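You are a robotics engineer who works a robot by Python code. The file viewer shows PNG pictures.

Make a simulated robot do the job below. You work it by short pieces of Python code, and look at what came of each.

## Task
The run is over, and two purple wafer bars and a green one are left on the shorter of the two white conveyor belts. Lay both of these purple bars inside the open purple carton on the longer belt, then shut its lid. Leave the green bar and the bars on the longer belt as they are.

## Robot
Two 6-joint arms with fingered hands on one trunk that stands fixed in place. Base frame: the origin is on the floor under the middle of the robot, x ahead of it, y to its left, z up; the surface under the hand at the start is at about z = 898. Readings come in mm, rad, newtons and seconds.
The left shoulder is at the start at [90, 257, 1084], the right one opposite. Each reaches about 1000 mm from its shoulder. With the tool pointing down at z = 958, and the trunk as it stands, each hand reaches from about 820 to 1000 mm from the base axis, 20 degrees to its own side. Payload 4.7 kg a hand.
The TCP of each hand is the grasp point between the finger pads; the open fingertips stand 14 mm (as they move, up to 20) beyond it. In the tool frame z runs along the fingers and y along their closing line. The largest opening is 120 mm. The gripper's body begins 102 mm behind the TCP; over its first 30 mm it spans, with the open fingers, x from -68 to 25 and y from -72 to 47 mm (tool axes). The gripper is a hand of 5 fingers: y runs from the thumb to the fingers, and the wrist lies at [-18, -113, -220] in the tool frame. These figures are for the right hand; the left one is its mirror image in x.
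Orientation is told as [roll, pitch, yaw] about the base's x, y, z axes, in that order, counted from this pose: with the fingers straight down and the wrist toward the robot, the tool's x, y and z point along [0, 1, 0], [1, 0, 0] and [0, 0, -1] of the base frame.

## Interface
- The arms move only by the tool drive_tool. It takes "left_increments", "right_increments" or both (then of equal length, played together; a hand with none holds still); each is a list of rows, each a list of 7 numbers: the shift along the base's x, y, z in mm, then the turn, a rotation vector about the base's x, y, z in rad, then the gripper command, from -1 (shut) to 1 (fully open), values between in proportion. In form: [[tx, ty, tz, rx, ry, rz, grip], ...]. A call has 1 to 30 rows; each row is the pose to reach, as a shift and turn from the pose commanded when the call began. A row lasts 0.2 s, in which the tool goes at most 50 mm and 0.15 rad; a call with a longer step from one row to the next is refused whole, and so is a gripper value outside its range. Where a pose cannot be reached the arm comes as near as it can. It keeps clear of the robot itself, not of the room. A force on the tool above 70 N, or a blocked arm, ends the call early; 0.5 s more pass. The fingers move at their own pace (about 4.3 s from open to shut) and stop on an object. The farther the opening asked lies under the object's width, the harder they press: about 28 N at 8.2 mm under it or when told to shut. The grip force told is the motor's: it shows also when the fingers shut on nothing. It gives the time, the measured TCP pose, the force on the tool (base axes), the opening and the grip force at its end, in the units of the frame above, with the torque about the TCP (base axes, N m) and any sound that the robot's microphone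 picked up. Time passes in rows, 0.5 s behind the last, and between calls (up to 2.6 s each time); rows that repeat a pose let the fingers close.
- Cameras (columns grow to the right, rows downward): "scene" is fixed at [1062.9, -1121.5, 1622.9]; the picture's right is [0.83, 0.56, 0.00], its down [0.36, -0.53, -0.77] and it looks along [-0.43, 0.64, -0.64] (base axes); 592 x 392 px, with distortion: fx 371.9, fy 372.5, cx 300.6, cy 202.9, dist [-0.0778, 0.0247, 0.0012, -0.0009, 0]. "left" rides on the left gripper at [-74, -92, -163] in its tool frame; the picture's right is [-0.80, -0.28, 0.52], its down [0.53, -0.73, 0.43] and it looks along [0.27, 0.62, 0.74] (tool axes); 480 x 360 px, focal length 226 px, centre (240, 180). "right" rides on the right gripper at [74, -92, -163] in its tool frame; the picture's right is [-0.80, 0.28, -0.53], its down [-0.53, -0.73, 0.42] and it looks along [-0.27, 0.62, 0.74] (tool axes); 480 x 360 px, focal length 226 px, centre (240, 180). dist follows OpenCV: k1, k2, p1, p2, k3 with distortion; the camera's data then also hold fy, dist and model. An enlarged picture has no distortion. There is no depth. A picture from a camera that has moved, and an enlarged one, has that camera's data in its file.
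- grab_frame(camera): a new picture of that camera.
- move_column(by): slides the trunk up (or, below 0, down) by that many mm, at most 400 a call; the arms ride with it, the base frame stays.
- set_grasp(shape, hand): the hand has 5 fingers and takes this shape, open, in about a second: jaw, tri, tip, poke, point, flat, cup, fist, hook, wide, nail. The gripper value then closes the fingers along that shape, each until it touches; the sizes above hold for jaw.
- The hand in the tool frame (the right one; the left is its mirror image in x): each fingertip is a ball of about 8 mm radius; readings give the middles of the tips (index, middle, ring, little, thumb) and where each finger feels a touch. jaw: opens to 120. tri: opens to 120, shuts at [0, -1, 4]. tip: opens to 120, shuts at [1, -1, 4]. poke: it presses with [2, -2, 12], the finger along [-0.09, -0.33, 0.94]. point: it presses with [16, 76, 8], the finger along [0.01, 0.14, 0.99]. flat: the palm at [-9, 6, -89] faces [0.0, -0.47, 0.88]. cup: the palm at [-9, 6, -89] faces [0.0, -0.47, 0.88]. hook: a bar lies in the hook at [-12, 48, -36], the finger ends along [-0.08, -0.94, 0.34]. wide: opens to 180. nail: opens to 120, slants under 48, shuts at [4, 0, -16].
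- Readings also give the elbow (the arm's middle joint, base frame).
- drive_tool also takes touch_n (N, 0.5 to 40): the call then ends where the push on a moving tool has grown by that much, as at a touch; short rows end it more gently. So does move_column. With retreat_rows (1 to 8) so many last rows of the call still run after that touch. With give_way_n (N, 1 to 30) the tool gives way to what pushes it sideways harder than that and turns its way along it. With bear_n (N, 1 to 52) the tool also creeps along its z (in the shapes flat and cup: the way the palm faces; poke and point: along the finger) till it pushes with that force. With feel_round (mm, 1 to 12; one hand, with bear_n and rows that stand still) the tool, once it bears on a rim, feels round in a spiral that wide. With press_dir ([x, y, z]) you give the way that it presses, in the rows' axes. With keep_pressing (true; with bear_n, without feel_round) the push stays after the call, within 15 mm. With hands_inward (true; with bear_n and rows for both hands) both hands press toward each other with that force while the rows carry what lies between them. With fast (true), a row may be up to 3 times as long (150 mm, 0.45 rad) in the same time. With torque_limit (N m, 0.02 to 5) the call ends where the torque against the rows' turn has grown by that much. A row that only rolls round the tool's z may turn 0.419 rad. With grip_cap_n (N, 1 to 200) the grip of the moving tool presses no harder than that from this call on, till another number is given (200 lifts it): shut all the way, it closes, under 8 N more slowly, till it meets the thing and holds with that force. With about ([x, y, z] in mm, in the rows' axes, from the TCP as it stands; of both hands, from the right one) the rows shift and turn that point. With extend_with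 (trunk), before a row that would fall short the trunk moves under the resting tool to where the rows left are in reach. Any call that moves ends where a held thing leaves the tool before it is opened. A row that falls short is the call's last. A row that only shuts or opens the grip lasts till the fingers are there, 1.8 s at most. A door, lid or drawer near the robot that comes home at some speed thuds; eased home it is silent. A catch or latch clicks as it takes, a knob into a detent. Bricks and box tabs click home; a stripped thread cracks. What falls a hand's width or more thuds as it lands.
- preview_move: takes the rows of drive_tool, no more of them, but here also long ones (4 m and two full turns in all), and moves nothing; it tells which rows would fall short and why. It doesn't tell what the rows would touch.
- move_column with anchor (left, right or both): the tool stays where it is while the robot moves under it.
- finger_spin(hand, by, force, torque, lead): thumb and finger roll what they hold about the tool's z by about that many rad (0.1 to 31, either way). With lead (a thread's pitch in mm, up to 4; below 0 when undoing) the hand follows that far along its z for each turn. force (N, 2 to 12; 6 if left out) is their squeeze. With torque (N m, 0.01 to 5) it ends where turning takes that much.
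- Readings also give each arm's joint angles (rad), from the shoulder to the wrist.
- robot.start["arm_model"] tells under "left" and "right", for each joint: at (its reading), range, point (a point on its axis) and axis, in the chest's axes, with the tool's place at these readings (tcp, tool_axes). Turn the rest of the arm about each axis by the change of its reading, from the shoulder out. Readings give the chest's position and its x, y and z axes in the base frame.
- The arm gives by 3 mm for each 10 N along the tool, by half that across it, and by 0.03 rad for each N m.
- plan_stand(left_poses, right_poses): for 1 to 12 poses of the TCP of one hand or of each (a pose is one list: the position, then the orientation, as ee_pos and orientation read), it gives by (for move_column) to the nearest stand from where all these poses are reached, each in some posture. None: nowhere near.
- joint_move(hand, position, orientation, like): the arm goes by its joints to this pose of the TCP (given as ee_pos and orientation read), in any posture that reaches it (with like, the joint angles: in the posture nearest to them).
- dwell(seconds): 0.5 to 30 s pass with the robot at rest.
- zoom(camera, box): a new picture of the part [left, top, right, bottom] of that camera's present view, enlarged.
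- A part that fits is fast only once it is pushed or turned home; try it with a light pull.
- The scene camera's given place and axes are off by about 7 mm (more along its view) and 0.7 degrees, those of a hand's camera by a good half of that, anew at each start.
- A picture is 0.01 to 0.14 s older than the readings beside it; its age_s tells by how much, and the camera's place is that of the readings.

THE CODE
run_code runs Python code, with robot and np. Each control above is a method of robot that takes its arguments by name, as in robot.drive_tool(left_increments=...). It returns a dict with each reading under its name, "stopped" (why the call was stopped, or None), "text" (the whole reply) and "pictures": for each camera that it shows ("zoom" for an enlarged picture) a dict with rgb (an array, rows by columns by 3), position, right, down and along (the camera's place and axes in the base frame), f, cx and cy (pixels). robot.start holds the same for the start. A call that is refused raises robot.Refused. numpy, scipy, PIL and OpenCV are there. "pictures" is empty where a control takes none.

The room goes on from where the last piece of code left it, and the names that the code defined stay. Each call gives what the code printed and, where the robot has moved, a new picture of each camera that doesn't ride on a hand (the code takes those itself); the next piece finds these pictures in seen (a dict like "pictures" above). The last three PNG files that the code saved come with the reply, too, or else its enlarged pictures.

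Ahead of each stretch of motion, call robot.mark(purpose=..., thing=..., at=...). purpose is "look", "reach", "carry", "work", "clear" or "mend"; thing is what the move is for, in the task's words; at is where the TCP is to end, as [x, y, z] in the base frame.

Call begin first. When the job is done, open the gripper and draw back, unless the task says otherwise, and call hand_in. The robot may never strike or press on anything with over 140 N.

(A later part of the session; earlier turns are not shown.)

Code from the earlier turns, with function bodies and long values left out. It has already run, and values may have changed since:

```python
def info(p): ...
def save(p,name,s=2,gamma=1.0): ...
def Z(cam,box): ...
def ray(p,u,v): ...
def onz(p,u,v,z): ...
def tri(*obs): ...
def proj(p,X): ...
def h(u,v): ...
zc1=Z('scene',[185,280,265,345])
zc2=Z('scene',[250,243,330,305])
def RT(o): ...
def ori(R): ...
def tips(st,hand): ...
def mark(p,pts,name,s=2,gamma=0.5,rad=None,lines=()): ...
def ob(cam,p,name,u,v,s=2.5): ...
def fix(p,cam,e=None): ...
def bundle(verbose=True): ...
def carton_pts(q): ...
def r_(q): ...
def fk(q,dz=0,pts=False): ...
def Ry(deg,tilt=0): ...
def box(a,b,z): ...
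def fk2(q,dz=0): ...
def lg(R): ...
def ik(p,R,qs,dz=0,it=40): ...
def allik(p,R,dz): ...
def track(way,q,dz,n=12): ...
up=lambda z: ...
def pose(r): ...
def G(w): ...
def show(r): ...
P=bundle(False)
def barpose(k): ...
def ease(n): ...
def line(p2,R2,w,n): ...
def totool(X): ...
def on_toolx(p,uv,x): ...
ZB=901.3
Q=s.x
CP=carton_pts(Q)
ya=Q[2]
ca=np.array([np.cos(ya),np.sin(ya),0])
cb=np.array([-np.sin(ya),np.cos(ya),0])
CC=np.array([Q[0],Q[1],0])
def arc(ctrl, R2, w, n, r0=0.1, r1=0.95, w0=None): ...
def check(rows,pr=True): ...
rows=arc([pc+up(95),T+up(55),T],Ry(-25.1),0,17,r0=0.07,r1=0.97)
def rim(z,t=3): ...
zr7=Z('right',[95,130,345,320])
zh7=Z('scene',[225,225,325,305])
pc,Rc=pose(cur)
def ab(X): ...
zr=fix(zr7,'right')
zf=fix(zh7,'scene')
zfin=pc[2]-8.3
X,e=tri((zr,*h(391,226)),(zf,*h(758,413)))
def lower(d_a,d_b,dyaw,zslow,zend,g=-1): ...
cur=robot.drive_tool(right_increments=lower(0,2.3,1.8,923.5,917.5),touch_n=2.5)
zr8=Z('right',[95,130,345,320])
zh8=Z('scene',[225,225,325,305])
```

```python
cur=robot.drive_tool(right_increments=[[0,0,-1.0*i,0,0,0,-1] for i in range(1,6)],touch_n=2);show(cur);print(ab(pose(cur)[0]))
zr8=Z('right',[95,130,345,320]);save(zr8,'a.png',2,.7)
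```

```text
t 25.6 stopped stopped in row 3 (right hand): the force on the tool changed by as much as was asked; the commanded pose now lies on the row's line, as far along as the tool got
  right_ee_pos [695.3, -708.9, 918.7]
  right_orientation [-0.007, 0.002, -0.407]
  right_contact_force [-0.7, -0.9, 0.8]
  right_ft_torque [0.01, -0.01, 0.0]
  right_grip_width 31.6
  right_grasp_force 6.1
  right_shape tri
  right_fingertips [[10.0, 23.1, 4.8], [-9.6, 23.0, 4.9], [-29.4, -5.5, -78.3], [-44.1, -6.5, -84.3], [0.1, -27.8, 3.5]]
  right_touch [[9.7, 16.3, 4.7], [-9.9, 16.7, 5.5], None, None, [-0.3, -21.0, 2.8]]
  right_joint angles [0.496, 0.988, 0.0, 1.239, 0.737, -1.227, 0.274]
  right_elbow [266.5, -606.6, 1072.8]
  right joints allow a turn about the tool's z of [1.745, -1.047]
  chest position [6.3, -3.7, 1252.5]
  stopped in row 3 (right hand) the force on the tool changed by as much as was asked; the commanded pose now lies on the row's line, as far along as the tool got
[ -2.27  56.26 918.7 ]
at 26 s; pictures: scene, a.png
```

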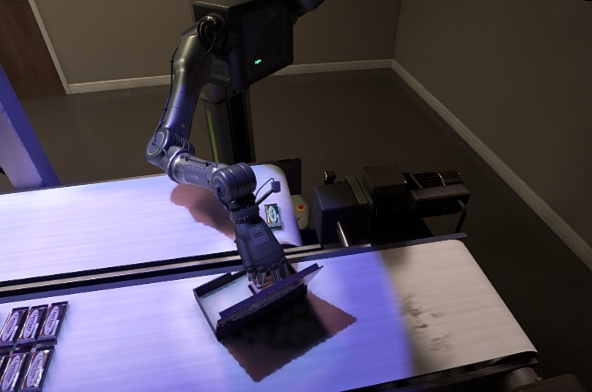

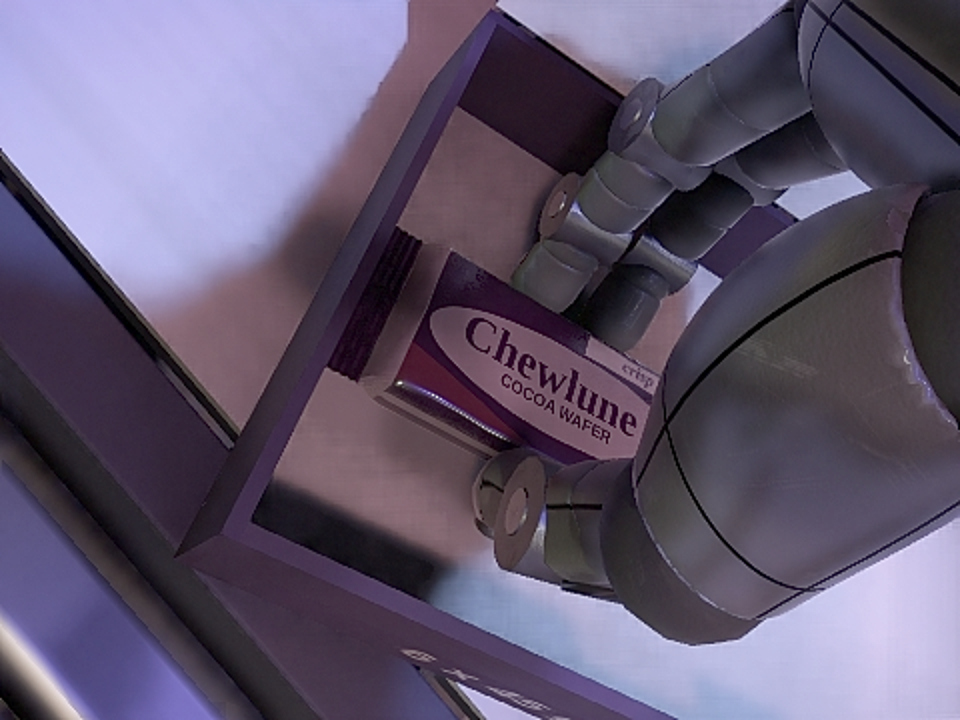

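```python
pc,Rc=pose(cur);Bc,By=barpose('B')[:2]
T=np.array([Bc[0],Bc[1],934.])
_c=cur;cur=dict(cur);cur['right_ee_pos']=(pc+up(36)).tolist()
rw=arc([pc+up(85),T+up(75),T],Ry(By+90),52,11,r0=0.08,r1=0.9,w0=44)
cur=_c
rw=np.array(rw);rw[:,2]+=36
rows=[[0,0,z,0,0,0,G(44)] for z in (8,21,36)]+rw.tolist()
check(rows)
robot.mark(purpose='clear',thing='first purple wafer bar',at=(pc+up(40)).tolist())
cur=robot.drive_tool(right_increments=[[0,0,0,0,0,0,G(44)]]);show(cur)
zr8=Z('right',[95,130,345,320]);save(zr8,'a.png',2,.7)
```

```text
steps 27.73594640904352 0.11486889438155752
[ 695.3 -708.9  926.7] a,b [-2.27 56.26] [ 0.52  0.98  1.2   0.74 -1.23  0.25] 0.0 111.6 g-0.27
[ 695.3 -708.9  939.7] a,b [-2.27 56.26] [ 0.53  1.    1.22  0.75 -1.25  0.26] 0.0 112.3 g-0.27
[ 695.3 -708.9  954.7] a,b [-2.27 56.26] [ 0.54  1.01  1.23  0.76 -1.28  0.26] 0.0 112.9 g-0.27
[ 692.19 -706.99  965.77] a,b [-5.87 56.85] [ 0.54  1.03  1.25  0.77 -1.3   0.28] 0.0 114.3 g-0.27
[ 680.78 -699.99  976.92] a,b [-19.08  58.99] [ 0.51  1.06  1.31  0.82 -1.31  0.27] 0.0 116.3 g-0.13
[ 663.32 -689.27  984.87] a,b [-39.31  62.27] [ 0.46  1.11  1.39  0.92 -1.3   0.23] 0.0 116.4 g-0.13
[ 642.23 -676.32  989.55] a,b [-63.73  66.23] [ 0.39  1.17  1.46  1.03 -1.27  0.18] 0.0 114.6 g-0.13
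[ 619.17 -662.16  991.03] a,b [-90.44  70.56] [ 0.31  1.22  1.53  1.15 -1.22  0.12] 0.0 110.3 g-0.13
[ 595.59 -647.68  989.19] a,b [-117.76   74.99] [ 0.23  1.28  1.6   1.27 -1.16  0.04] 0.0 104.3 g-0.13
[ 572.97 -633.79  983.74] a,b [-143.96   79.24] [ 0.15  1.33  1.65  1.38 -1.09 -0.05] 0.0 98.0 g-0.13
[ 553.1  -621.59  974.3 ] a,b [-166.97   82.98] [ 0.08  1.36  1.69  1.47 -1.04 -0.16] 0.0 93.2 g-0.13
[ 538.36 -612.54  960.83] a,b [-184.05   85.75] [ 0.04  1.37  1.7   1.53 -1.   -0.27] 0.0 92.0 g-0.13
[ 531.02 -608.03  945.68] a,b [-192.56   87.13] [ 0.01  1.35  1.72  1.53 -0.99 -0.3 ] 0.0 94.3 g-0.13
[ 529.56 -607.14  934.  ] a,b [-194.24   87.4 ] [ 0.    1.33  1.71  1.51 -0.98 -0.3 ] 0.0 98.0 g-0.13
every row is in reach
right fingertips at the last pose, as now bent (base frame): [[546.0, -589.0, 930.0], [553.0, -608.0, 930.0], [535.0, -637.0, 1013.0], [539.0, -651.0, 1019.0], [502.0, -618.0, 932.0]]
t 27.3 stopped None
  right_ee_pos [693.2, -708.7, 920.0]
  right_orientation [-0.007, 0.002, -0.407]
  right_contact_force [-0.2, -0.3, 0.2]
  right_mean force [0.07, -0.03, 0.23]
  right_ft_torque [-0.02, 0.0, 0.02]
  right_grip_width 43.3
  right_grasp_force 0.0
  right_shape tri
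  right_fingertips [[10.6, 31.7, 5.0], [-9.5, 31.1, 5.1], [-28.6, -7.7, -66.2], [-44.3, -8.9, -74.8], [-0.3, -32.2, 4.0]]
  right_joint angles [0.494, 0.99, 0.0, 1.239, 0.738, -1.227, 0.274]
  right_elbow [266.4, -608.7, 1071.4]
  right joints allow a turn about the tool's z of [1.745, -1.047]
  chest position [6.4, -3.7, 1252.5]
at 27 s; pictures: scene, a.png
```

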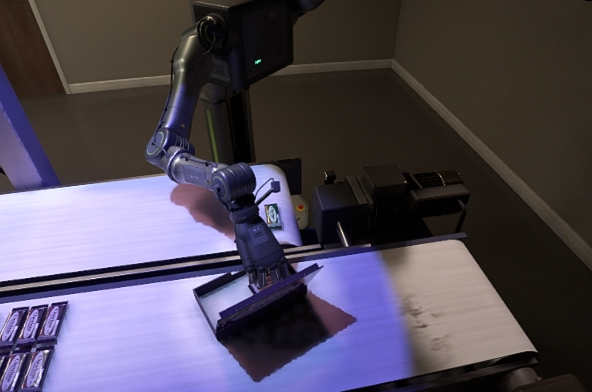

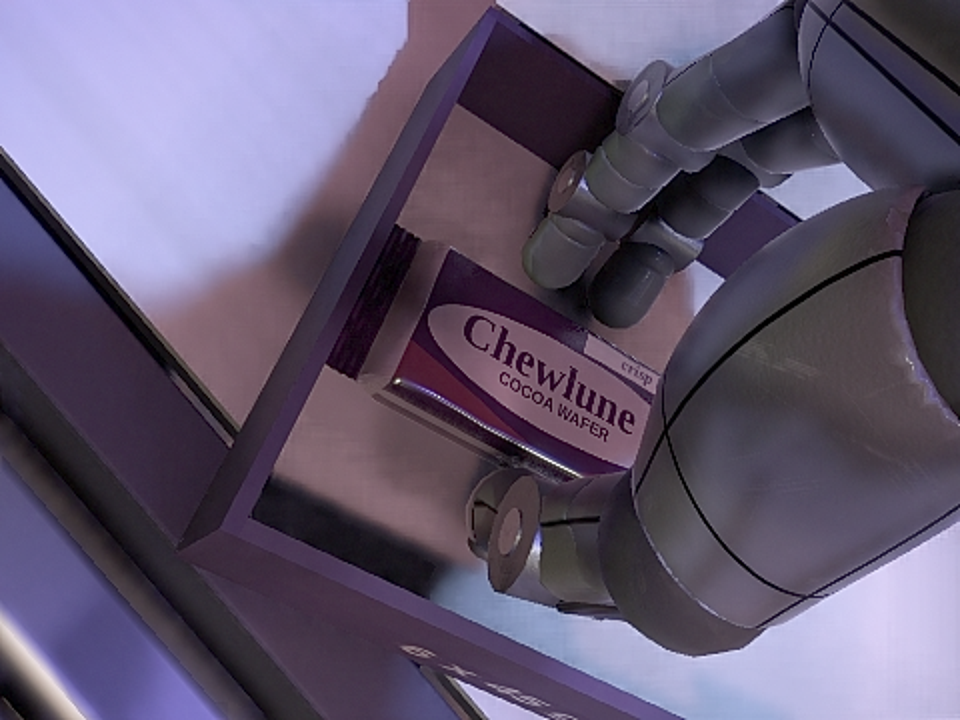

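```python
robot.mark(purpose='reach',thing='second purple wafer bar',at=[float(Bc[0]),float(Bc[1]),916.5])
cur=robot.drive_tool(right_increments=rows);show(cur)
zr9=Z('right',[110,150,320,310]);mark(fix(zr9,'right'),[P['B%d'%i] for i in range(4)]+[P['G3']],'a.png',gamma=.7)
zh9=Z('scene',[215,180,305,250]);mark(fix(zh9,'scene'),tips(cur,'right'),'b.png',rad=8,gamma=.6)
zc9=Z('scene',[185,243,330,345]);mark(fix(zc9,'scene'),list(CP.values()),'c.png',gamma=.6)
```

```text
t 30.6 stopped None
  right_ee_pos [528.9, -607.9, 934.8]
  right_orientation [0.006, -0.007, 0.386]
  right_contact_force [1.2, 0.2, 0.1]
  right_ft_torque [-0.01, -0.02, -0.02]
  right_grip_width 48.6
  right_grasp_force 0.0
  right_shape tri
  right_fingertips [[9.7, 33.9, 5.3], [-10.1, 33.1, 6.0], [-29.2, -8.6, -65.5], [-42.8, -9.2, -73.6], [-0.3, -34.7, 4.9]]
  right_joint angles [-0.021, 1.353, 0.0, 1.737, 1.525, -0.951, -0.284]
  right_elbow [96.6, -685.1, 1163.2]
  right joints allow a turn about the tool's z of [1.571, -1.222]
  chest position [5.1, -3.2, 1252.1]
at 31 s; pictures: scene, a.png, b.png, c.png
```

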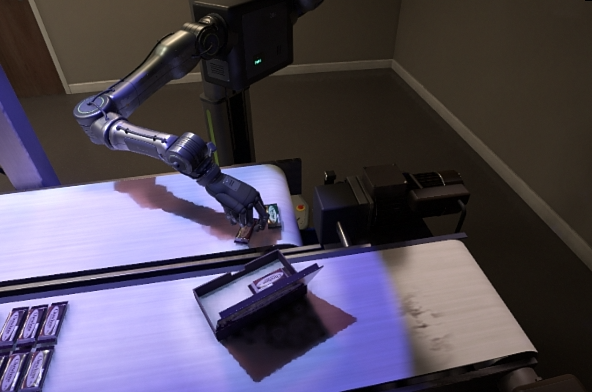

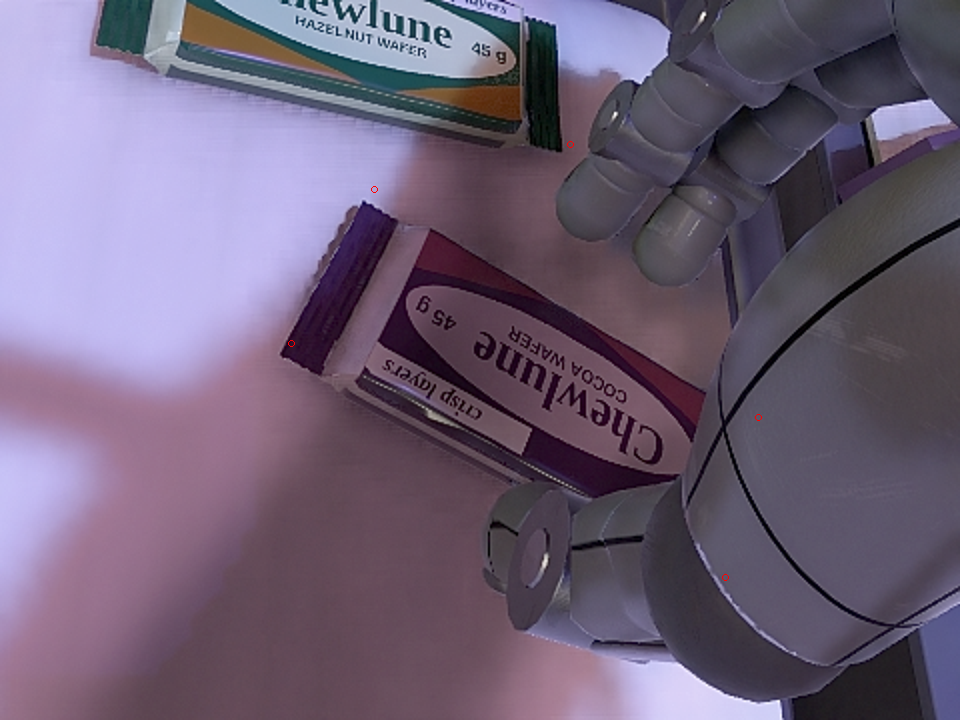

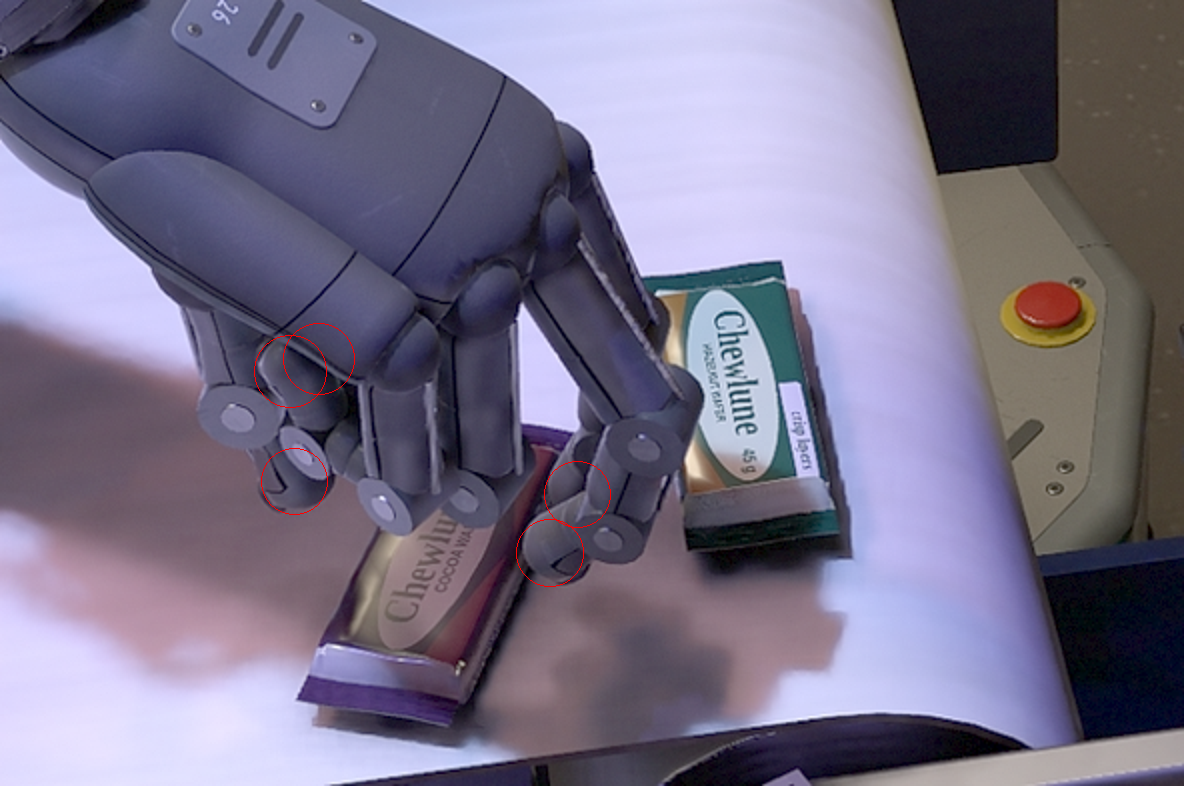

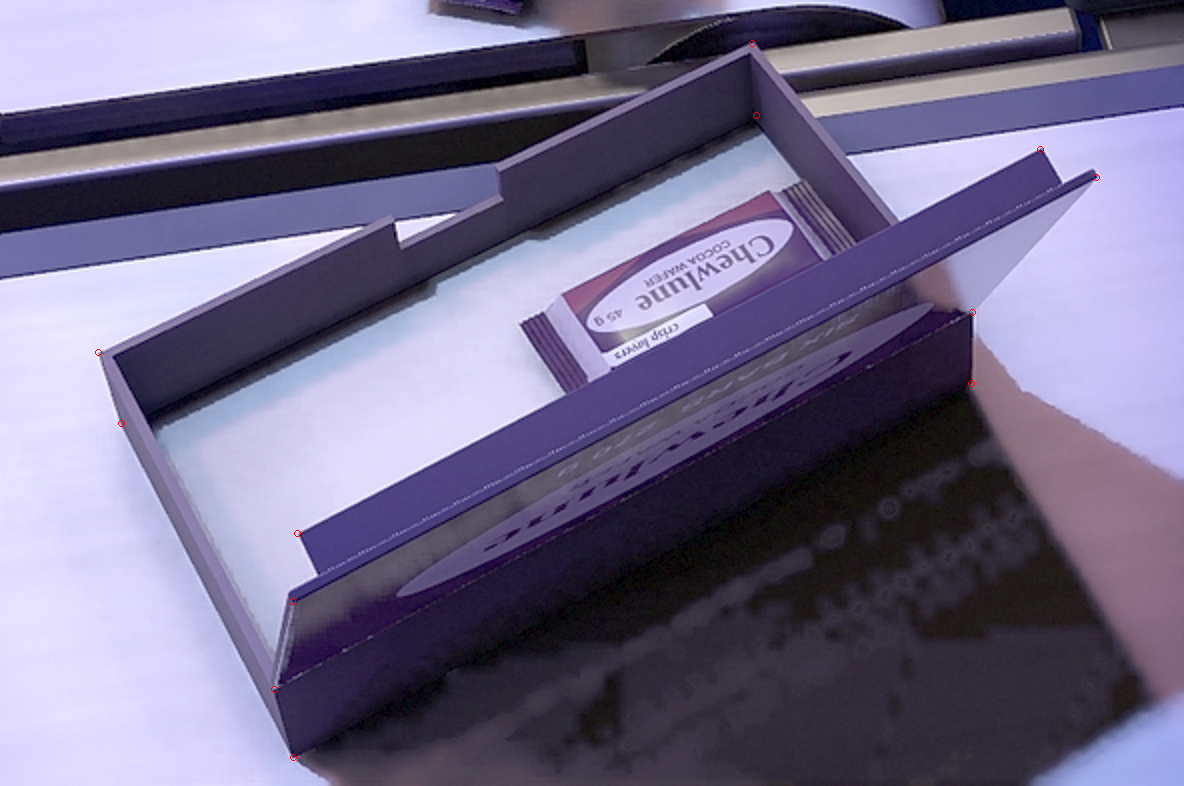

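```python
pc,Rc=pose(cur);zr=fix(zr9,'right')
for uv in [(280,355),(363,201),(563,152)]: print(totool(onz(zr,*h(*uv),908.3)))
for i in range(4): print(totool(P['B%d'%i]))
zf=fix(zc9,'scene')
for uv in [(519,323),(565,393),(803,179),(853,245)]: print(ab(onz(zf,*h(*uv),911.3)))
```

```text
[ 52.96 -21.08  26.67]
[53.27 15.78 26.93]
[17.03 55.82 26.99]
[ 52.19 -18.35  25.97]
[52.44 19.21 26.44]
[-51.91  20.03  25.05]
[-51.5  -18.01  24.8 ]
[-24.87   3.48 911.3 ]
[  6.14   3.32 911.3 ]
[-25.5  107.17 911.3 ]
[  6.38 106.45 911.3 ]
at 31 s; pictures: none, as the robot has not moved
```

```python
T=pc+Rc@np.array([0.5,-0.7,0]);T[2]=916.6
rw=line(T,None,52,4);rw.append(rw[-1][:6]+[-1])
cur=robot.drive_tool(right_increments=rw,grip_cap_n=6);show(cur)
zr10=Z('right',[130,160,310,295]);save(zr10,'a.png',2,.7)
zh10=Z('scene',[215,180,305,250]);mark(fix(zh10,'scene'),tips(cur,'right'),'b.png',rad=8,gamma=.6)
```

```text
t 33.4 stopped None
  right_ee_pos [527.8, -607.9, 916.8]
  right_orientation [0.006, -0.007, 0.385]
  right_contact_force [0.2, 0.9, 0.2]
  right_ft_torque [-0.02, 0.05, -0.03]
  right_grip_width 29.1
  right_grasp_force 6.1
  right_shape tri
  right_fingertips [[10.6, 20.8, 5.3], [-10.1, 22.6, 5.4], [-29.2, -6.7, -73.0], [-42.8, -8.7, -80.8], [-0.3, -27.4, 3.8]]
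  right_touch [[10.2, 14.9, 5.0], [-9.8, 15.5, 5.2], None, None, [0.0, -21.4, 4.3]]
  right_joint angles [-0.023, 1.311, 0.0, 1.726, 1.494, -0.955, -0.3]
  right_elbow [95.8, -681.4, 1139.5]
  right joints allow a turn about the tool's z of [1.571, -1.396]
  chest position [5.1, -3.1, 1252.0]
at 33 s; pictures: scene, a.png, b.png
```

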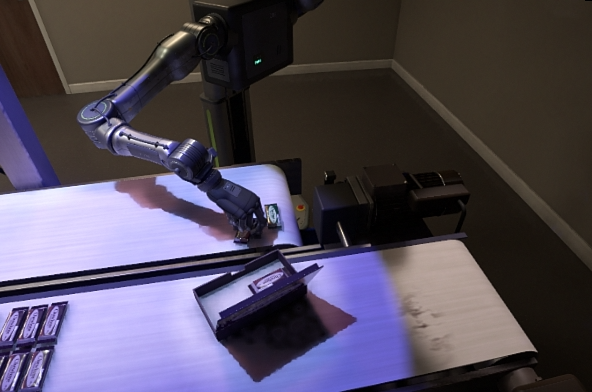

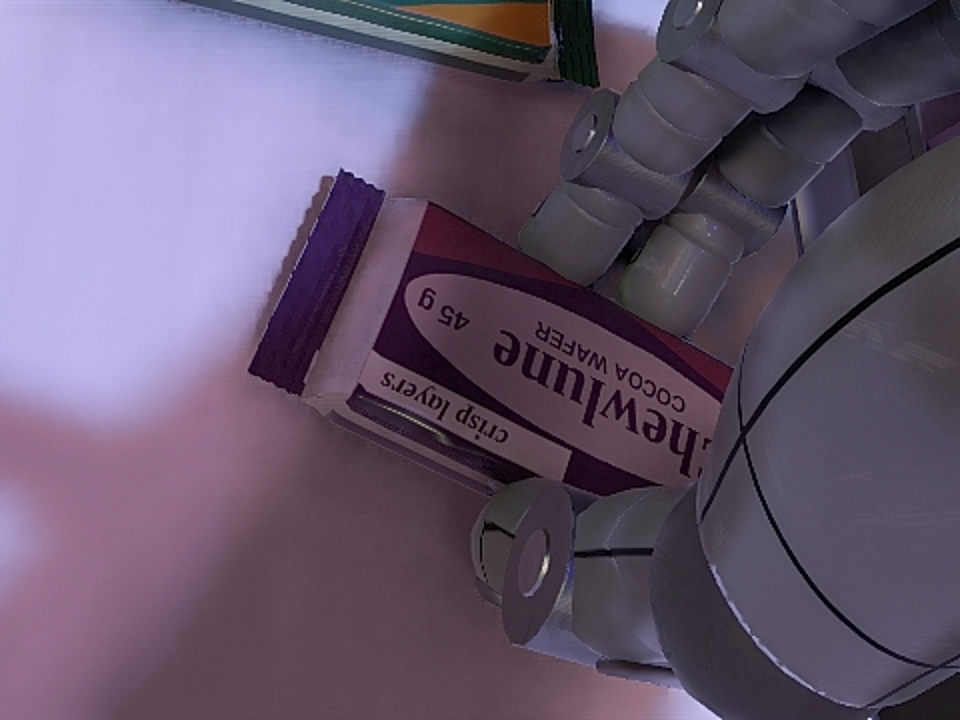

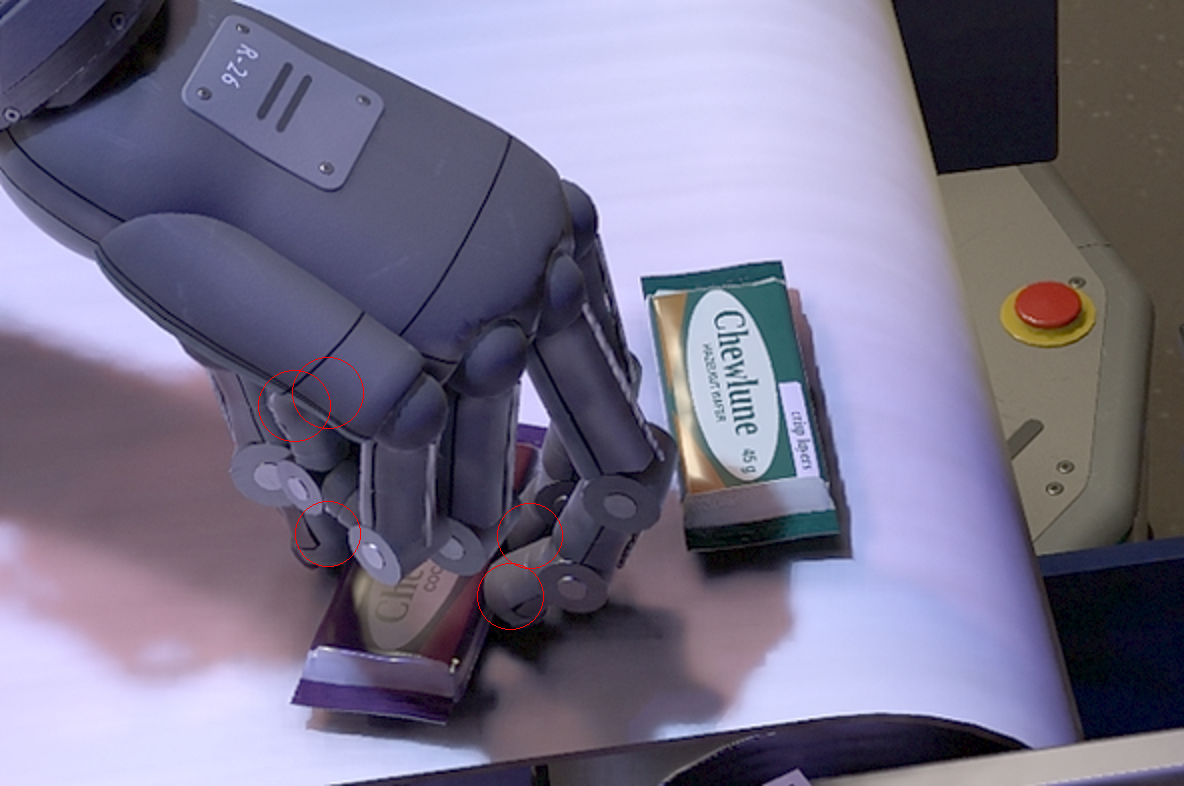

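```python
pc,Rc=pose(cur);T=box(-4,-53,960)
rows=arc([pc+up(100),T+up(55),T],Ry(-23.2),0,13,r0=0.1,r1=0.95);check(rows)
pv=robot.preview_move(right_increments=rows)
assert 'every row is in reach' in pv['text']
robot.mark(purpose='carry',thing='second purple wafer bar',at=box(-4,-53,919).tolist())
cur=robot.drive_tool(right_increments=rows);show(cur)
zr11=Z('right',[110,130,360,320]);mark(fix(zr11,'right'),[],'a.png',gamma=.7)
zh11=Z('scene',[185,255,290,335]);mark(fix(zh11,'scene'),tips(cur,'right'),'b.png',rad=8,gamma=.6)
```

```text
steps 28.899304441433216 0.09281289779611494
[ 528.41 -608.88  928.56] a,b [-194.65   85.35] [-0.01  1.32  1.71  1.52 -0.97 -0.31] 0.0 99.0 g-1.00
[ 531.48 -613.87  944.5 ] a,b [-189.91   81.91] [ 0.    1.35  1.7   1.55 -0.98 -0.32] 0.0 94.5 g-1.00
[ 538.41 -625.09  961.14] a,b [-179.23   74.16] [ 0.02  1.38  1.69  1.54 -0.97 -0.24] 0.0 90.6 g-1.00
[ 548.96 -642.17  975.33] a,b [-162.99   62.37] [ 0.05  1.4   1.65  1.51 -0.99 -0.17] 0.0 89.5 g-1.00
[ 561.99 -663.27  985.94] a,b [-142.91   47.8 ] [ 0.1   1.39  1.6   1.46 -1.02 -0.11] 0.0 90.9 g-1.00
[ 576.46 -686.69  993.  ] a,b [-120.63   31.63] [ 0.16  1.36  1.53  1.4  -1.07 -0.06] 0.0 93.7 g-1.00
[ 591.51 -711.07  996.76] a,b [-97.44  14.81] [ 0.23  1.33  1.45  1.33 -1.11 -0.02] 0.0 96.3 g-1.00
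[ 606.44 -735.25  997.48] a,b [-74.44  -1.88] [ 0.3   1.29  1.36  1.25 -1.15  0.01] 0.0 97.5 g-1.00
[ 620.58 -758.15  995.29] a,b [-52.66 -17.69] [ 0.36  1.26  1.27  1.17 -1.17  0.03] 0.0 97.0 g-1.00
[ 633.24 -778.66  990.24] a,b [-33.15 -31.84] [ 0.43  1.22  1.18  1.09 -1.18  0.04] 0.0 94.8 g-1.00
[ 643.59 -795.41  982.17] a,b [-17.22 -43.41] [ 0.48  1.18  1.09  1.02 -1.18  0.05] 0.0 91.3 g-1.00
[ 650.31 -806.28  971.1 ] a,b [ -6.87 -50.91] [ 0.51  1.16  1.03  0.97 -1.16  0.06] 0.0 88.0 g-1.00
[ 652.17 -809.3   960.  ] a,b [ -4. -53.] [ 0.52  1.14  1.    0.97 -1.14  0.03] 0.0 86.0 g-1.00
every row is in reach
right fingertips at the last pose, as now bent (base frame): [[675.0, -806.0, 955.0], [669.0, -827.0, 955.0], [633.0, -832.0, 1033.0], [628.0, -845.0, 1040.0], [626.0, -797.0, 956.0]]
t 36.6 stopped None
  right_ee_pos [652.3, -809.8, 960.1]
  right_orientation [0.001, 0.006, -0.396]
  right_contact_force [0.1, -0.4, -0.4]
  right_ft_torque [0.02, -0.01, 0.0]
  right_grip_width 29.4
  right_grasp_force 6.0
  right_shape tri
  right_fingertips [[10.6, 20.8, 5.3], [-10.1, 22.6, 5.4], [-30.1, -5.8, -77.0], [-44.2, -5.5, -84.0], [-0.3, -27.4, 3.8]]
  right_touch [[9.4, 15.2, 4.8], [-10.3, 15.8, 4.7], None, None, [-0.3, -20.9, 3.7]]
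  right_joint angles [0.501, 1.154, 0.0, 1.028, 0.983, -1.154, 0.045]
  right_elbow [243.2, -637.7, 1130.1]
  right joints allow a turn about the tool's z of [1.745, -0.524]
  chest position [5.8, -4.5, 1253.4]
at 37 s; pictures: scene, a.png, b.png
```

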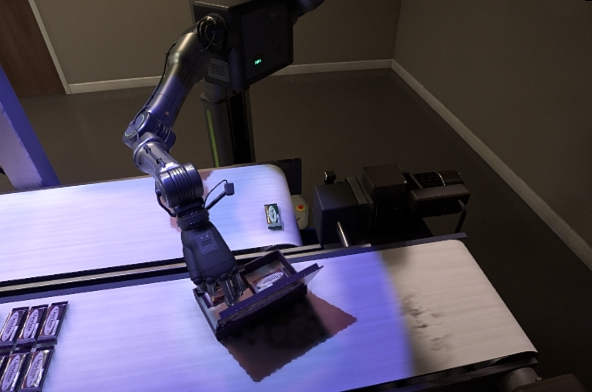

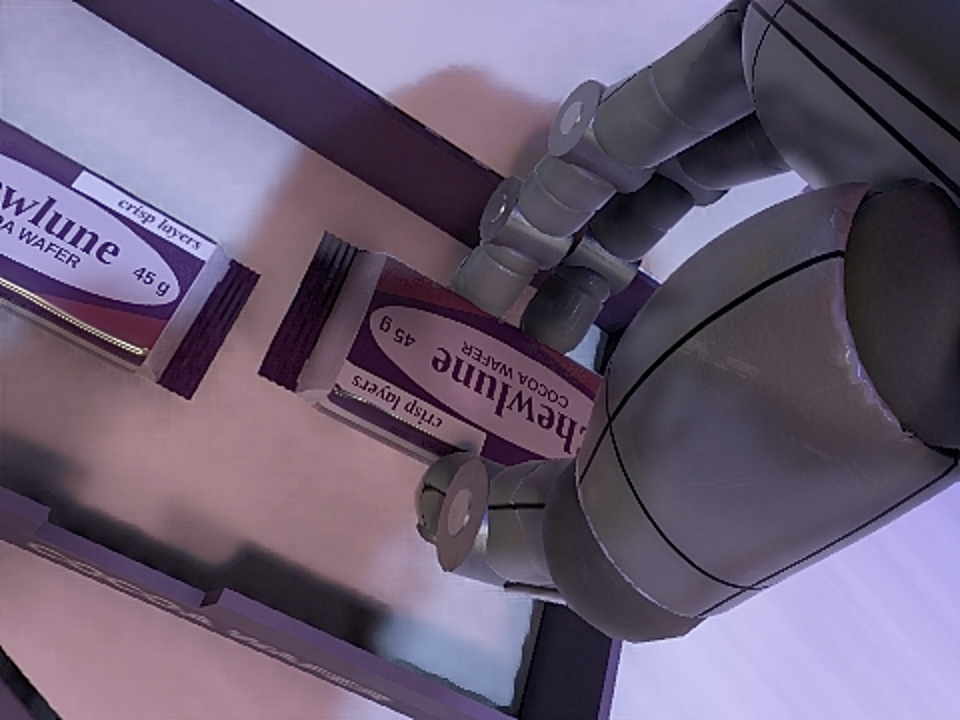

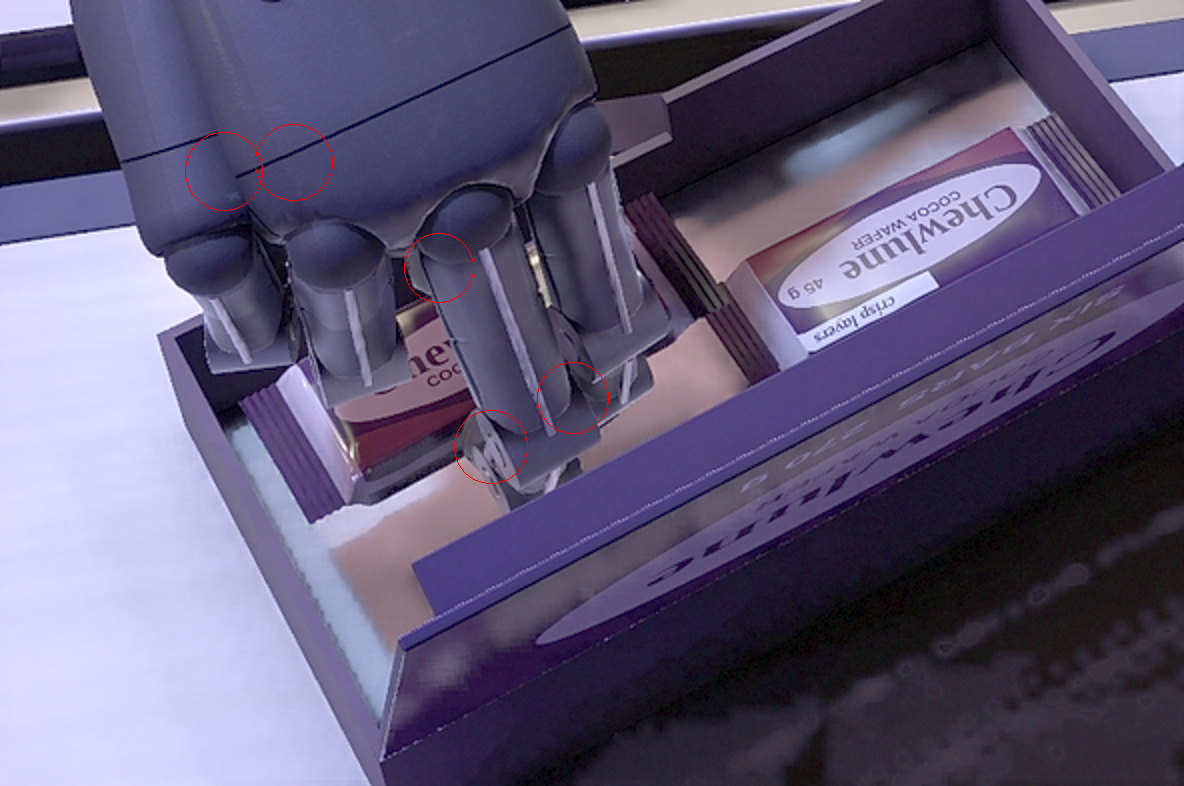

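```python
pc,Rc=pose(cur);zr=fix(zr11,'right');zf=fix(zh11,'scene');zfin=pc[2]-7.5
print('tcp',ab(pc))
for uv in [(257,371),(326,231)]: print('hand',ab(onz(zr,*h(*uv),zfin)))
for uv in [(191,400),(262,276)]: print('hand bar1',ab(onz(zr,*h(*uv),911.3)))
for uv in [(238,402),(309,524),(653,192),(729,304)]: print('scene',ab(onz(zf,*h(*uv),zfin)))
for a,b in [((326,231),(729,304)),((257,371),(653,192))]:
    X,e=tri((zr,*h(*a)),(zf,*h(*b)));print(ab(X),e)
for uv in [(612,640),(599,716),(240,3),(500,175),(225,588),(505,714)]: print('rim',ab(onz(zr,*h(*uv),ZB+Q[5])))
```

```text
tcp [ -3.69 -53.41 960.1 ]
hand [-27.65  -2.37 952.6 ]
hand [  8.55  -1.33 952.6 ]
hand bar1 [-25.15   1.99 911.3 ]
hand bar1 [ 11.85   1.96 911.3 ]
scene [ -24.55 -105.69  952.6 ]
scene [  13.91 -104.59  952.6 ]
scene [-26.77  -1.39 952.6 ]
scene [ 11.98  -1.29 952.6 ]
[ 10.15  -1.17 950.26] [0.5274102597254426, 0.5274102597254762]
[-27.29  -1.86 952.21] [0.6070896563646562, 0.6070896563644241]
rim [ -37.91 -110.23  936.89]
rim [ -54.17 -110.61  936.89]
rim [ 64.64  45.22 936.89]
rim [ 65.1  -40.8  936.89]
rim [-62.41 -18.99 936.89]
rim [-61.82 -86.53 936.89]
at 37 s; pictures: none, as the robot has not moved
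```

```python
cur=robot.drive_tool(right_increments=lower(0.3,0,-1.0,922,914),touch_n=2);show(cur);print(ab(pose(cur)[0]))
zr12=Z('right',[110,130,360,320]);save(zr12,'a.png',2,.7)
zh12=Z('scene',[185,255,290,335]);save(zh12,'b.png',2,.6)
```

```text
t 39.6 stopped stopped in row 13 (right hand): the force on the tool changed by as much as was asked; the commanded pose now lies on the row's line, as far along as the tool got
  right_ee_pos [652.6, -808.5, 920.4]
  right_orientation [0.0, 0.005, -0.415]
  right_contact_force [0.0, -0.7, 1.3]
  right_ft_torque [-0.04, 0.01, -0.01]
  right_grip_width 28.4
  right_grasp_force 5.7
  right_shape tri
  right_fingertips [[11.3, 22.0, 6.6], [-10.1, 22.6, 5.4], [-30.2, -4.8, -78.3], [-44.2, -5.5, -84.0], [2.2, -27.8, 4.0]]
  right_touch [[9.4, 16.1, 6.4], [-10.2, 15.5, 5.7], None, None, [1.0, -21.0, 4.4]]
  right_joint angles [0.475, 1.107, 0.0, 1.004, 0.946, -1.094, 0.052]
  right_elbow [244.3, -637.9, 1107.5]
  right joints allow a turn about the tool's z of [1.571, -0.524]
  chest position [5.6, -4.2, 1253.4]
  stopped in row 13 (right hand) the force on the tool changed by as much as was asked; the commanded pose now lies on the row's line, as far along as the tool got
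[ -3.91 -52.09 920.4 ]
at 40 s; pictures: scene, a.png, b.png
```

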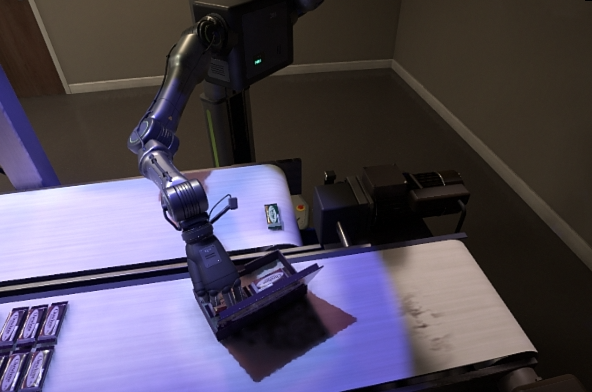

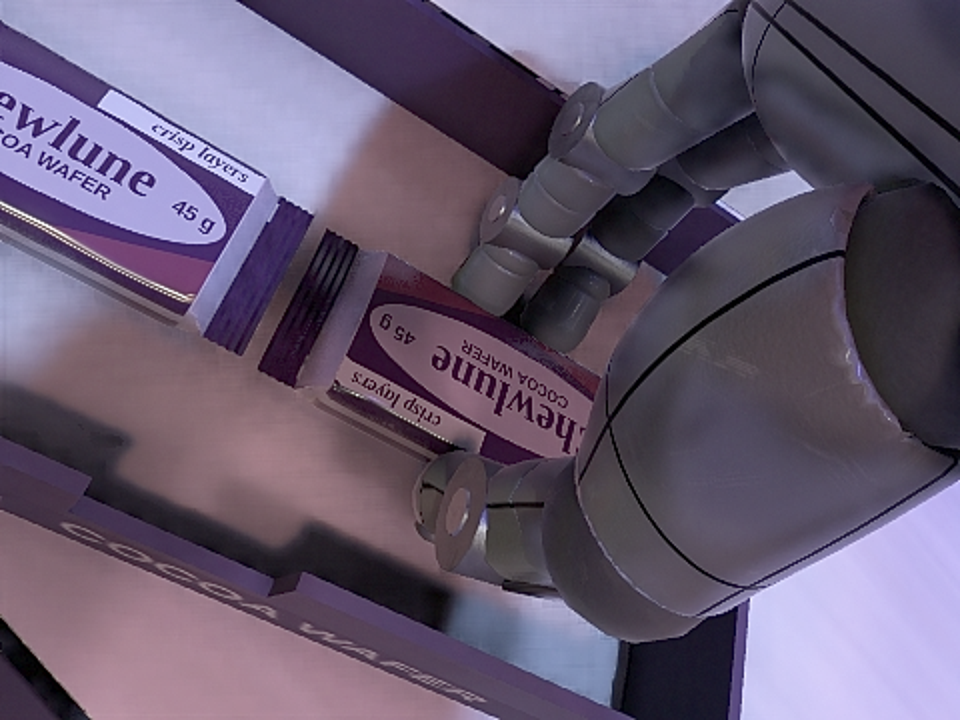

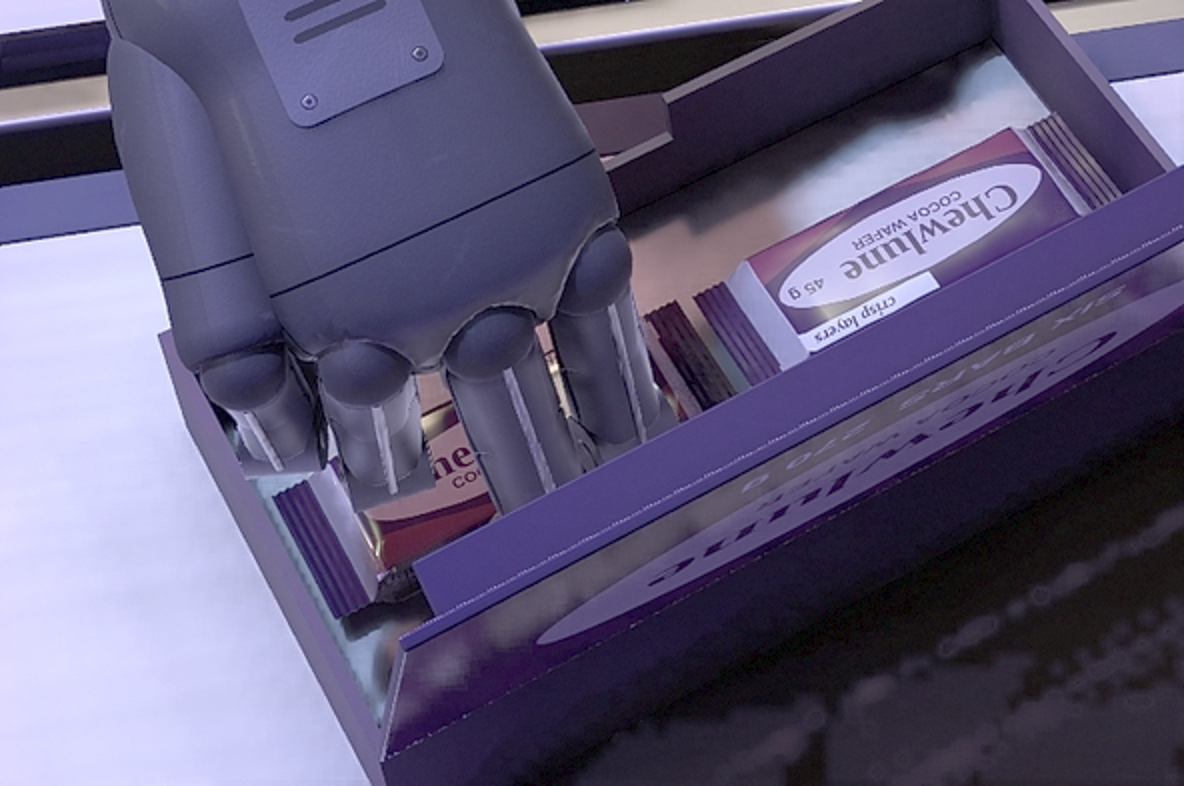

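```python
pc,Rc=pose(cur)
robot.mark(purpose='clear',thing='second purple wafer bar',at=(pc+up(40)).tolist())
cur=robot.drive_tool(right_increments=[[0,0,0,0,0,0,G(44)]]);show(cur)
zr12=Z('right',[110,130,360,320]);save(zr12,'a.png',2,.7)
pc,Rc=pose(cur)
_c=cur;cur=dict(cur);cur['right_ee_pos']=(pc+up(36)).tolist()
from scipy.special import comb
C=np.array([pc+up(36),box(-8,-50,1085),box(5,-20,1130),box(88,8,1122),box(84,8,1044)]);ts=np.linspace(0,1,400);m=4
Pn=sum(comb(m,k)*((1-ts)**(m-k)*ts**k)[:,None]*C[k] for k in range(m+1));s_=np.r_[0,np.cumsum(np.linalg.norm(np.diff(Pn,axis=0),axis=1))];s_/=s_[-1]
cur=_c
n=14;tt=np.arange(1,n+1)/n;tt=tt+0.55*tt*tt*(1-tt)
rv=lg(Ry(np.degrees(ya))@Rc.T)
rows=[[0,0,z,0,0,0,G(44)] for z in (8,21,36)]+[[*(np.array([np.interp(t,s_,Pn[:,k]) for k in range(3)])-pc),*(rv*t),G(100)] for t in tt]
check(rows)
HA,HZ=Q[3]/2,ZB+Q[5]
def lidpts(th):
    ld=np.array([-np.cos(th),np.sin(th)]);ln=np.array([np.sin(th),np.cos(th)]);H=np.array([HA,HZ])
    return np.array([H+ld*r+ln*t for r in np.linspace(0,131,60) for t in (0,3)]+[H+ld*127-ln*t for t in np.linspace(0,12,5)])
w=44
for r in rows:
    w=min((r[6]+1)*60,w+5.6);a_,b_,z_=ab(pc+r[:3]);F=np.array([(w/2+8,5),(min(78,w/2+27),-10),(min(78,w/2+41),-40),(w/2+8,-15),(-w/2-8,4),(25,-42)])
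    F=np.c_[a_+F[:,0],z_-F[:,1]];print(round(w),(np.linalg.norm(F[:,None]-lidpts(Q[6])[None],axis=2).min(1)-9).round(0))
```

```text
t 41.5 stopped None
  right_ee_pos [652.8, -809.7, 919.7]
  right_orientation [0.001, 0.007, -0.415]
  right_contact_force [-0.3, 0.3, -0.1]
  right_mean force [0.17, -0.04, 0.28]
  right_ft_torque [-0.03, 0.0, 0.01]
  right_grip_width 43.2
  right_grasp_force 0.0
  right_shape tri
  right_fingertips [[11.1, 30.4, 4.7], [-10.1, 30.7, 5.1], [-30.1, -9.3, -67.1], [-42.6, -11.3, -74.0], [1.2, -32.5, 5.1]]
  right_joint angles [0.476, 1.107, 0.0, 0.998, 0.946, -1.093, 0.047]
  right_elbow [242.2, -632.2, 1106.4]
  right joints allow a turn about the tool's z of [1.571, -0.524]
  chest position [5.7, -4.3, 1253.4]
steps 22.15499796934193 0.0022066338535203333
[ 652.8 -809.7  927.7] a,b [ -3.27 -53.13] [ 0.51  1.1   0.96  0.95 -1.1   0.02] 0.0 83.5 g-0.27
[ 652.8 -809.7  940.7] a,b [ -3.27 -53.13] [ 0.51  1.12  0.97  0.95 -1.12  0.03] 0.0 84.5 g-0.27
[ 652.8 -809.7  955.7] a,b [ -3.27 -53.13] [ 0.52  1.13  0.99  0.96 -1.14  0.04] 0.0 85.3 g-0.27
[ 652.55 -808.81  975.11] a,b [ -3.83 -52.4 ] [ 0.53  1.15  1.01  0.97 -1.17  0.05] 0.0 86.3 g0.67
[ 652.93 -807.46  995.66] a,b [ -3.99 -51.01] [ 0.55  1.17  1.02  0.97 -1.21  0.06] 0.0 86.9 g0.67
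[ 654.33 -805.58 1016.96] a,b [ -3.42 -48.74] [ 0.57  1.19  1.03  0.98 -1.24  0.06] 0.0 86.9 g0.67
[ 657.29 -803.12 1038.58] a,b [ -1.62 -45.33] [ 0.61  1.2   1.03  0.97 -1.28  0.06] 0.0 86.4 g0.67
[ 662.64 -800.07 1059.86] a,b [  2.18 -40.48] [ 0.65  1.21  1.02  0.96 -1.31  0.06] 0.0 85.3 g0.67
[ 671.58 -796.52 1079.67] a,b [  9.09 -33.79] [ 0.71  1.2   1.    0.93 -1.35  0.04] 0.0 83.5 g0.67
[ 685.46 -792.78 1095.7 ] a,b [ 20.51 -25.06] [ 0.79  1.18  0.95  0.89 -1.37  0.02] 0.0 80.2 g0.67
[ 704.09 -789.6  1104.14] a,b [ 36.53 -15.04] [ 0.87  1.14  0.87  0.83 -1.38 -0.02] 0.0 74.3 g0.67
[ 723.59 -787.69 1102.63] a,b [53.85 -5.87] [ 0.95  1.1   0.76  0.78 -1.35 -0.07] 0.0 65.6 g0.67
[ 739.35 -786.92 1093.25] a,b [68.13  0.84] [ 1.    1.07  0.66  0.74 -1.31 -0.12] 0.0 56.1 g0.67
[ 749.54 -786.7  1079.99] a,b [77.47  4.92] [ 1.03  1.04  0.59  0.71 -1.26 -0.15] 0.0 48.1 g0.67
[ 754.78 -786.61 1066.18] a,b [82.28  6.99] [ 1.04  1.03  0.54  0.71 -1.22 -0.17] 0.0 43.4 g0.67
[ 756.66 -786.48 1053.85] a,b [83.98  7.82] [ 1.03  1.02  0.53  0.71 -1.2  -0.18] 0.0 41.7 g0.67
[ 756.75 -786.33 1044.  ] a,b [84.  8.] [ 1.02  1.01  0.53  0.72 -1.19 -0.18] 0.0 41.9 g0.67
every row is in reach
right fingertips at the last pose, as now bent (base frame): [[787.0, -787.0, 1039.0], [781.0, -806.0, 1039.0], [736.0, -809.0, 1111.0], [730.0, -821.0, 1118.0], [727.0, -772.0, 1040.0]]
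44 [32. 10.  9. 30. 90. 44.]
44 [29. 14. 14. 34. 89. 49.]
44 [32. 21. 20. 40. 91. 56.]
50 [38. 27. 26. 46. 98. 64.]
55 [ 44.  33.  32.  52. 109.  73.]
61 [ 49.  38.  29.  58. 120.  76.]
66 [ 54.  40.  31.  58. 130.  77.]
72 [ 51.  34.  41.  54. 137.  82.]
78 [ 44.  36.  56.  54. 136.  88.]
83 [ 40.  42.  69.  55. 131.  92.]
89 [ 36.  48.  78.  55. 120.  90.]
94 [ 31.  48.  78.  51. 106.  82.]
100 [24. 45. 73. 43. 92. 70.]
100 [15. 39. 64. 33. 80. 56.]
100 [11. 34. 55. 23. 73. 42.]
100 [12. 31. 47. 15. 72. 29.]
100 [16. 30. 41. 12. 69. 20.]
at 41 s; pictures: scene, a.png
```

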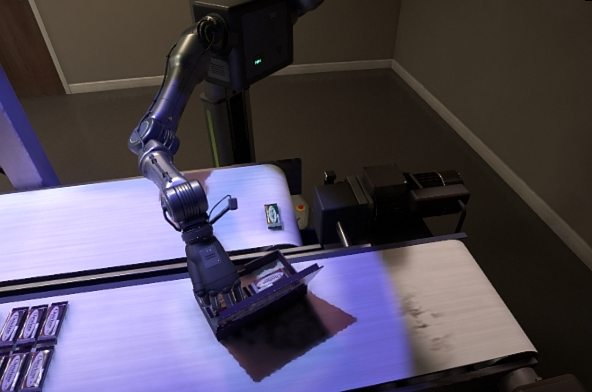

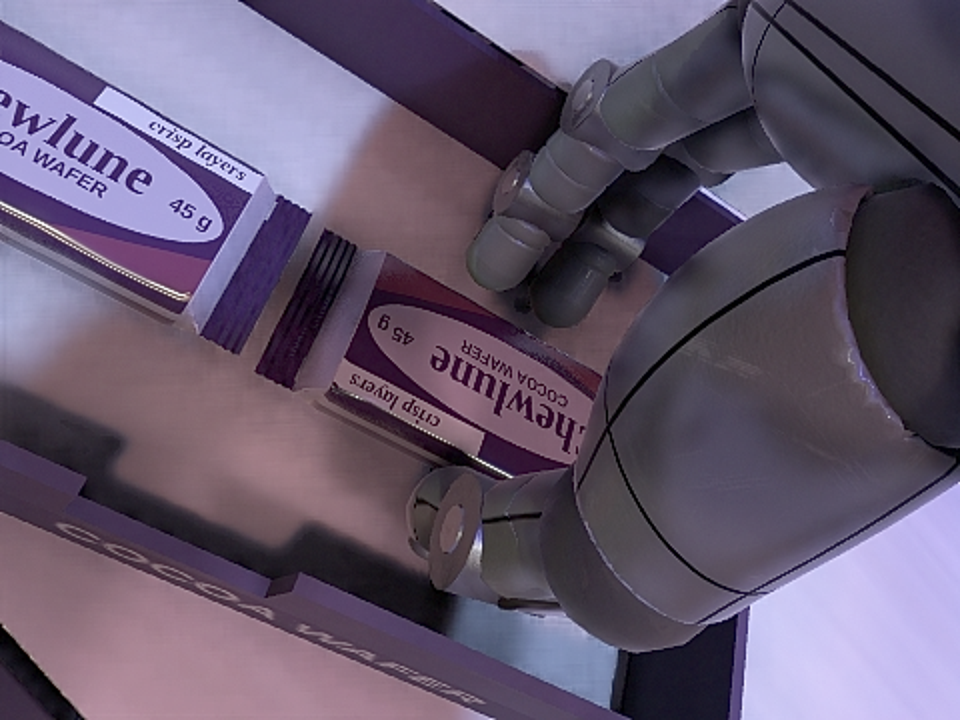

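```python
robot.mark(purpose='reach',thing='lid of the purple carton',at=box(84,8,1044).tolist())
cur=robot.drive_tool(right_increments=rows);show(cur);print([ab(t) for t in tips(cur,'right')])
R13=robot.grab_frame(camera='right')['pictures']['right'];save(R13,'a.png',2,.7)
zh13=Z('scene',[185,235,340,345]);save(zh13,'b.png',2,.6)
```

```text
t 46.0 stopped None
  right_ee_pos [755.9, -785.4, 1043.3]
  right_orientation [-0.007, -0.003, -0.388]
  right_contact_force [-0.2, 0.0, -0.2]
  right_ft_torque [0.02, -0.02, -0.05]
  right_grip_width 103.2
  right_grasp_force 0.0
  right_shape tri
  right_fingertips [[9.9, 58.3, 5.0], [-10.7, 57.6, 4.4], [-28.2, -8.5, -66.3], [-42.6, -11.3, -74.0], [0.4, -59.8, 3.5]]
  right_joint angles [0.958, 1.028, 0.0, 0.651, 0.731, -1.227, -0.119]
  right_elbow [370.7, -581.6, 1195.0]
  right joints allow a turn about the tool's z of [1.047, -0.175]
  chest position [6.1, -4.4, 1253.0]
[array([ 141.16,   18.51, 1038.41]), array([ 140.49,   -2.09, 1039.15]), array([  74.21,  -19.22, 1109.77]), array([  71.42,  -33.57, 1117.56]), array([  23.07,    8.8 , 1039.62])]
at 46 s; pictures: scene, a.png, b.png
```

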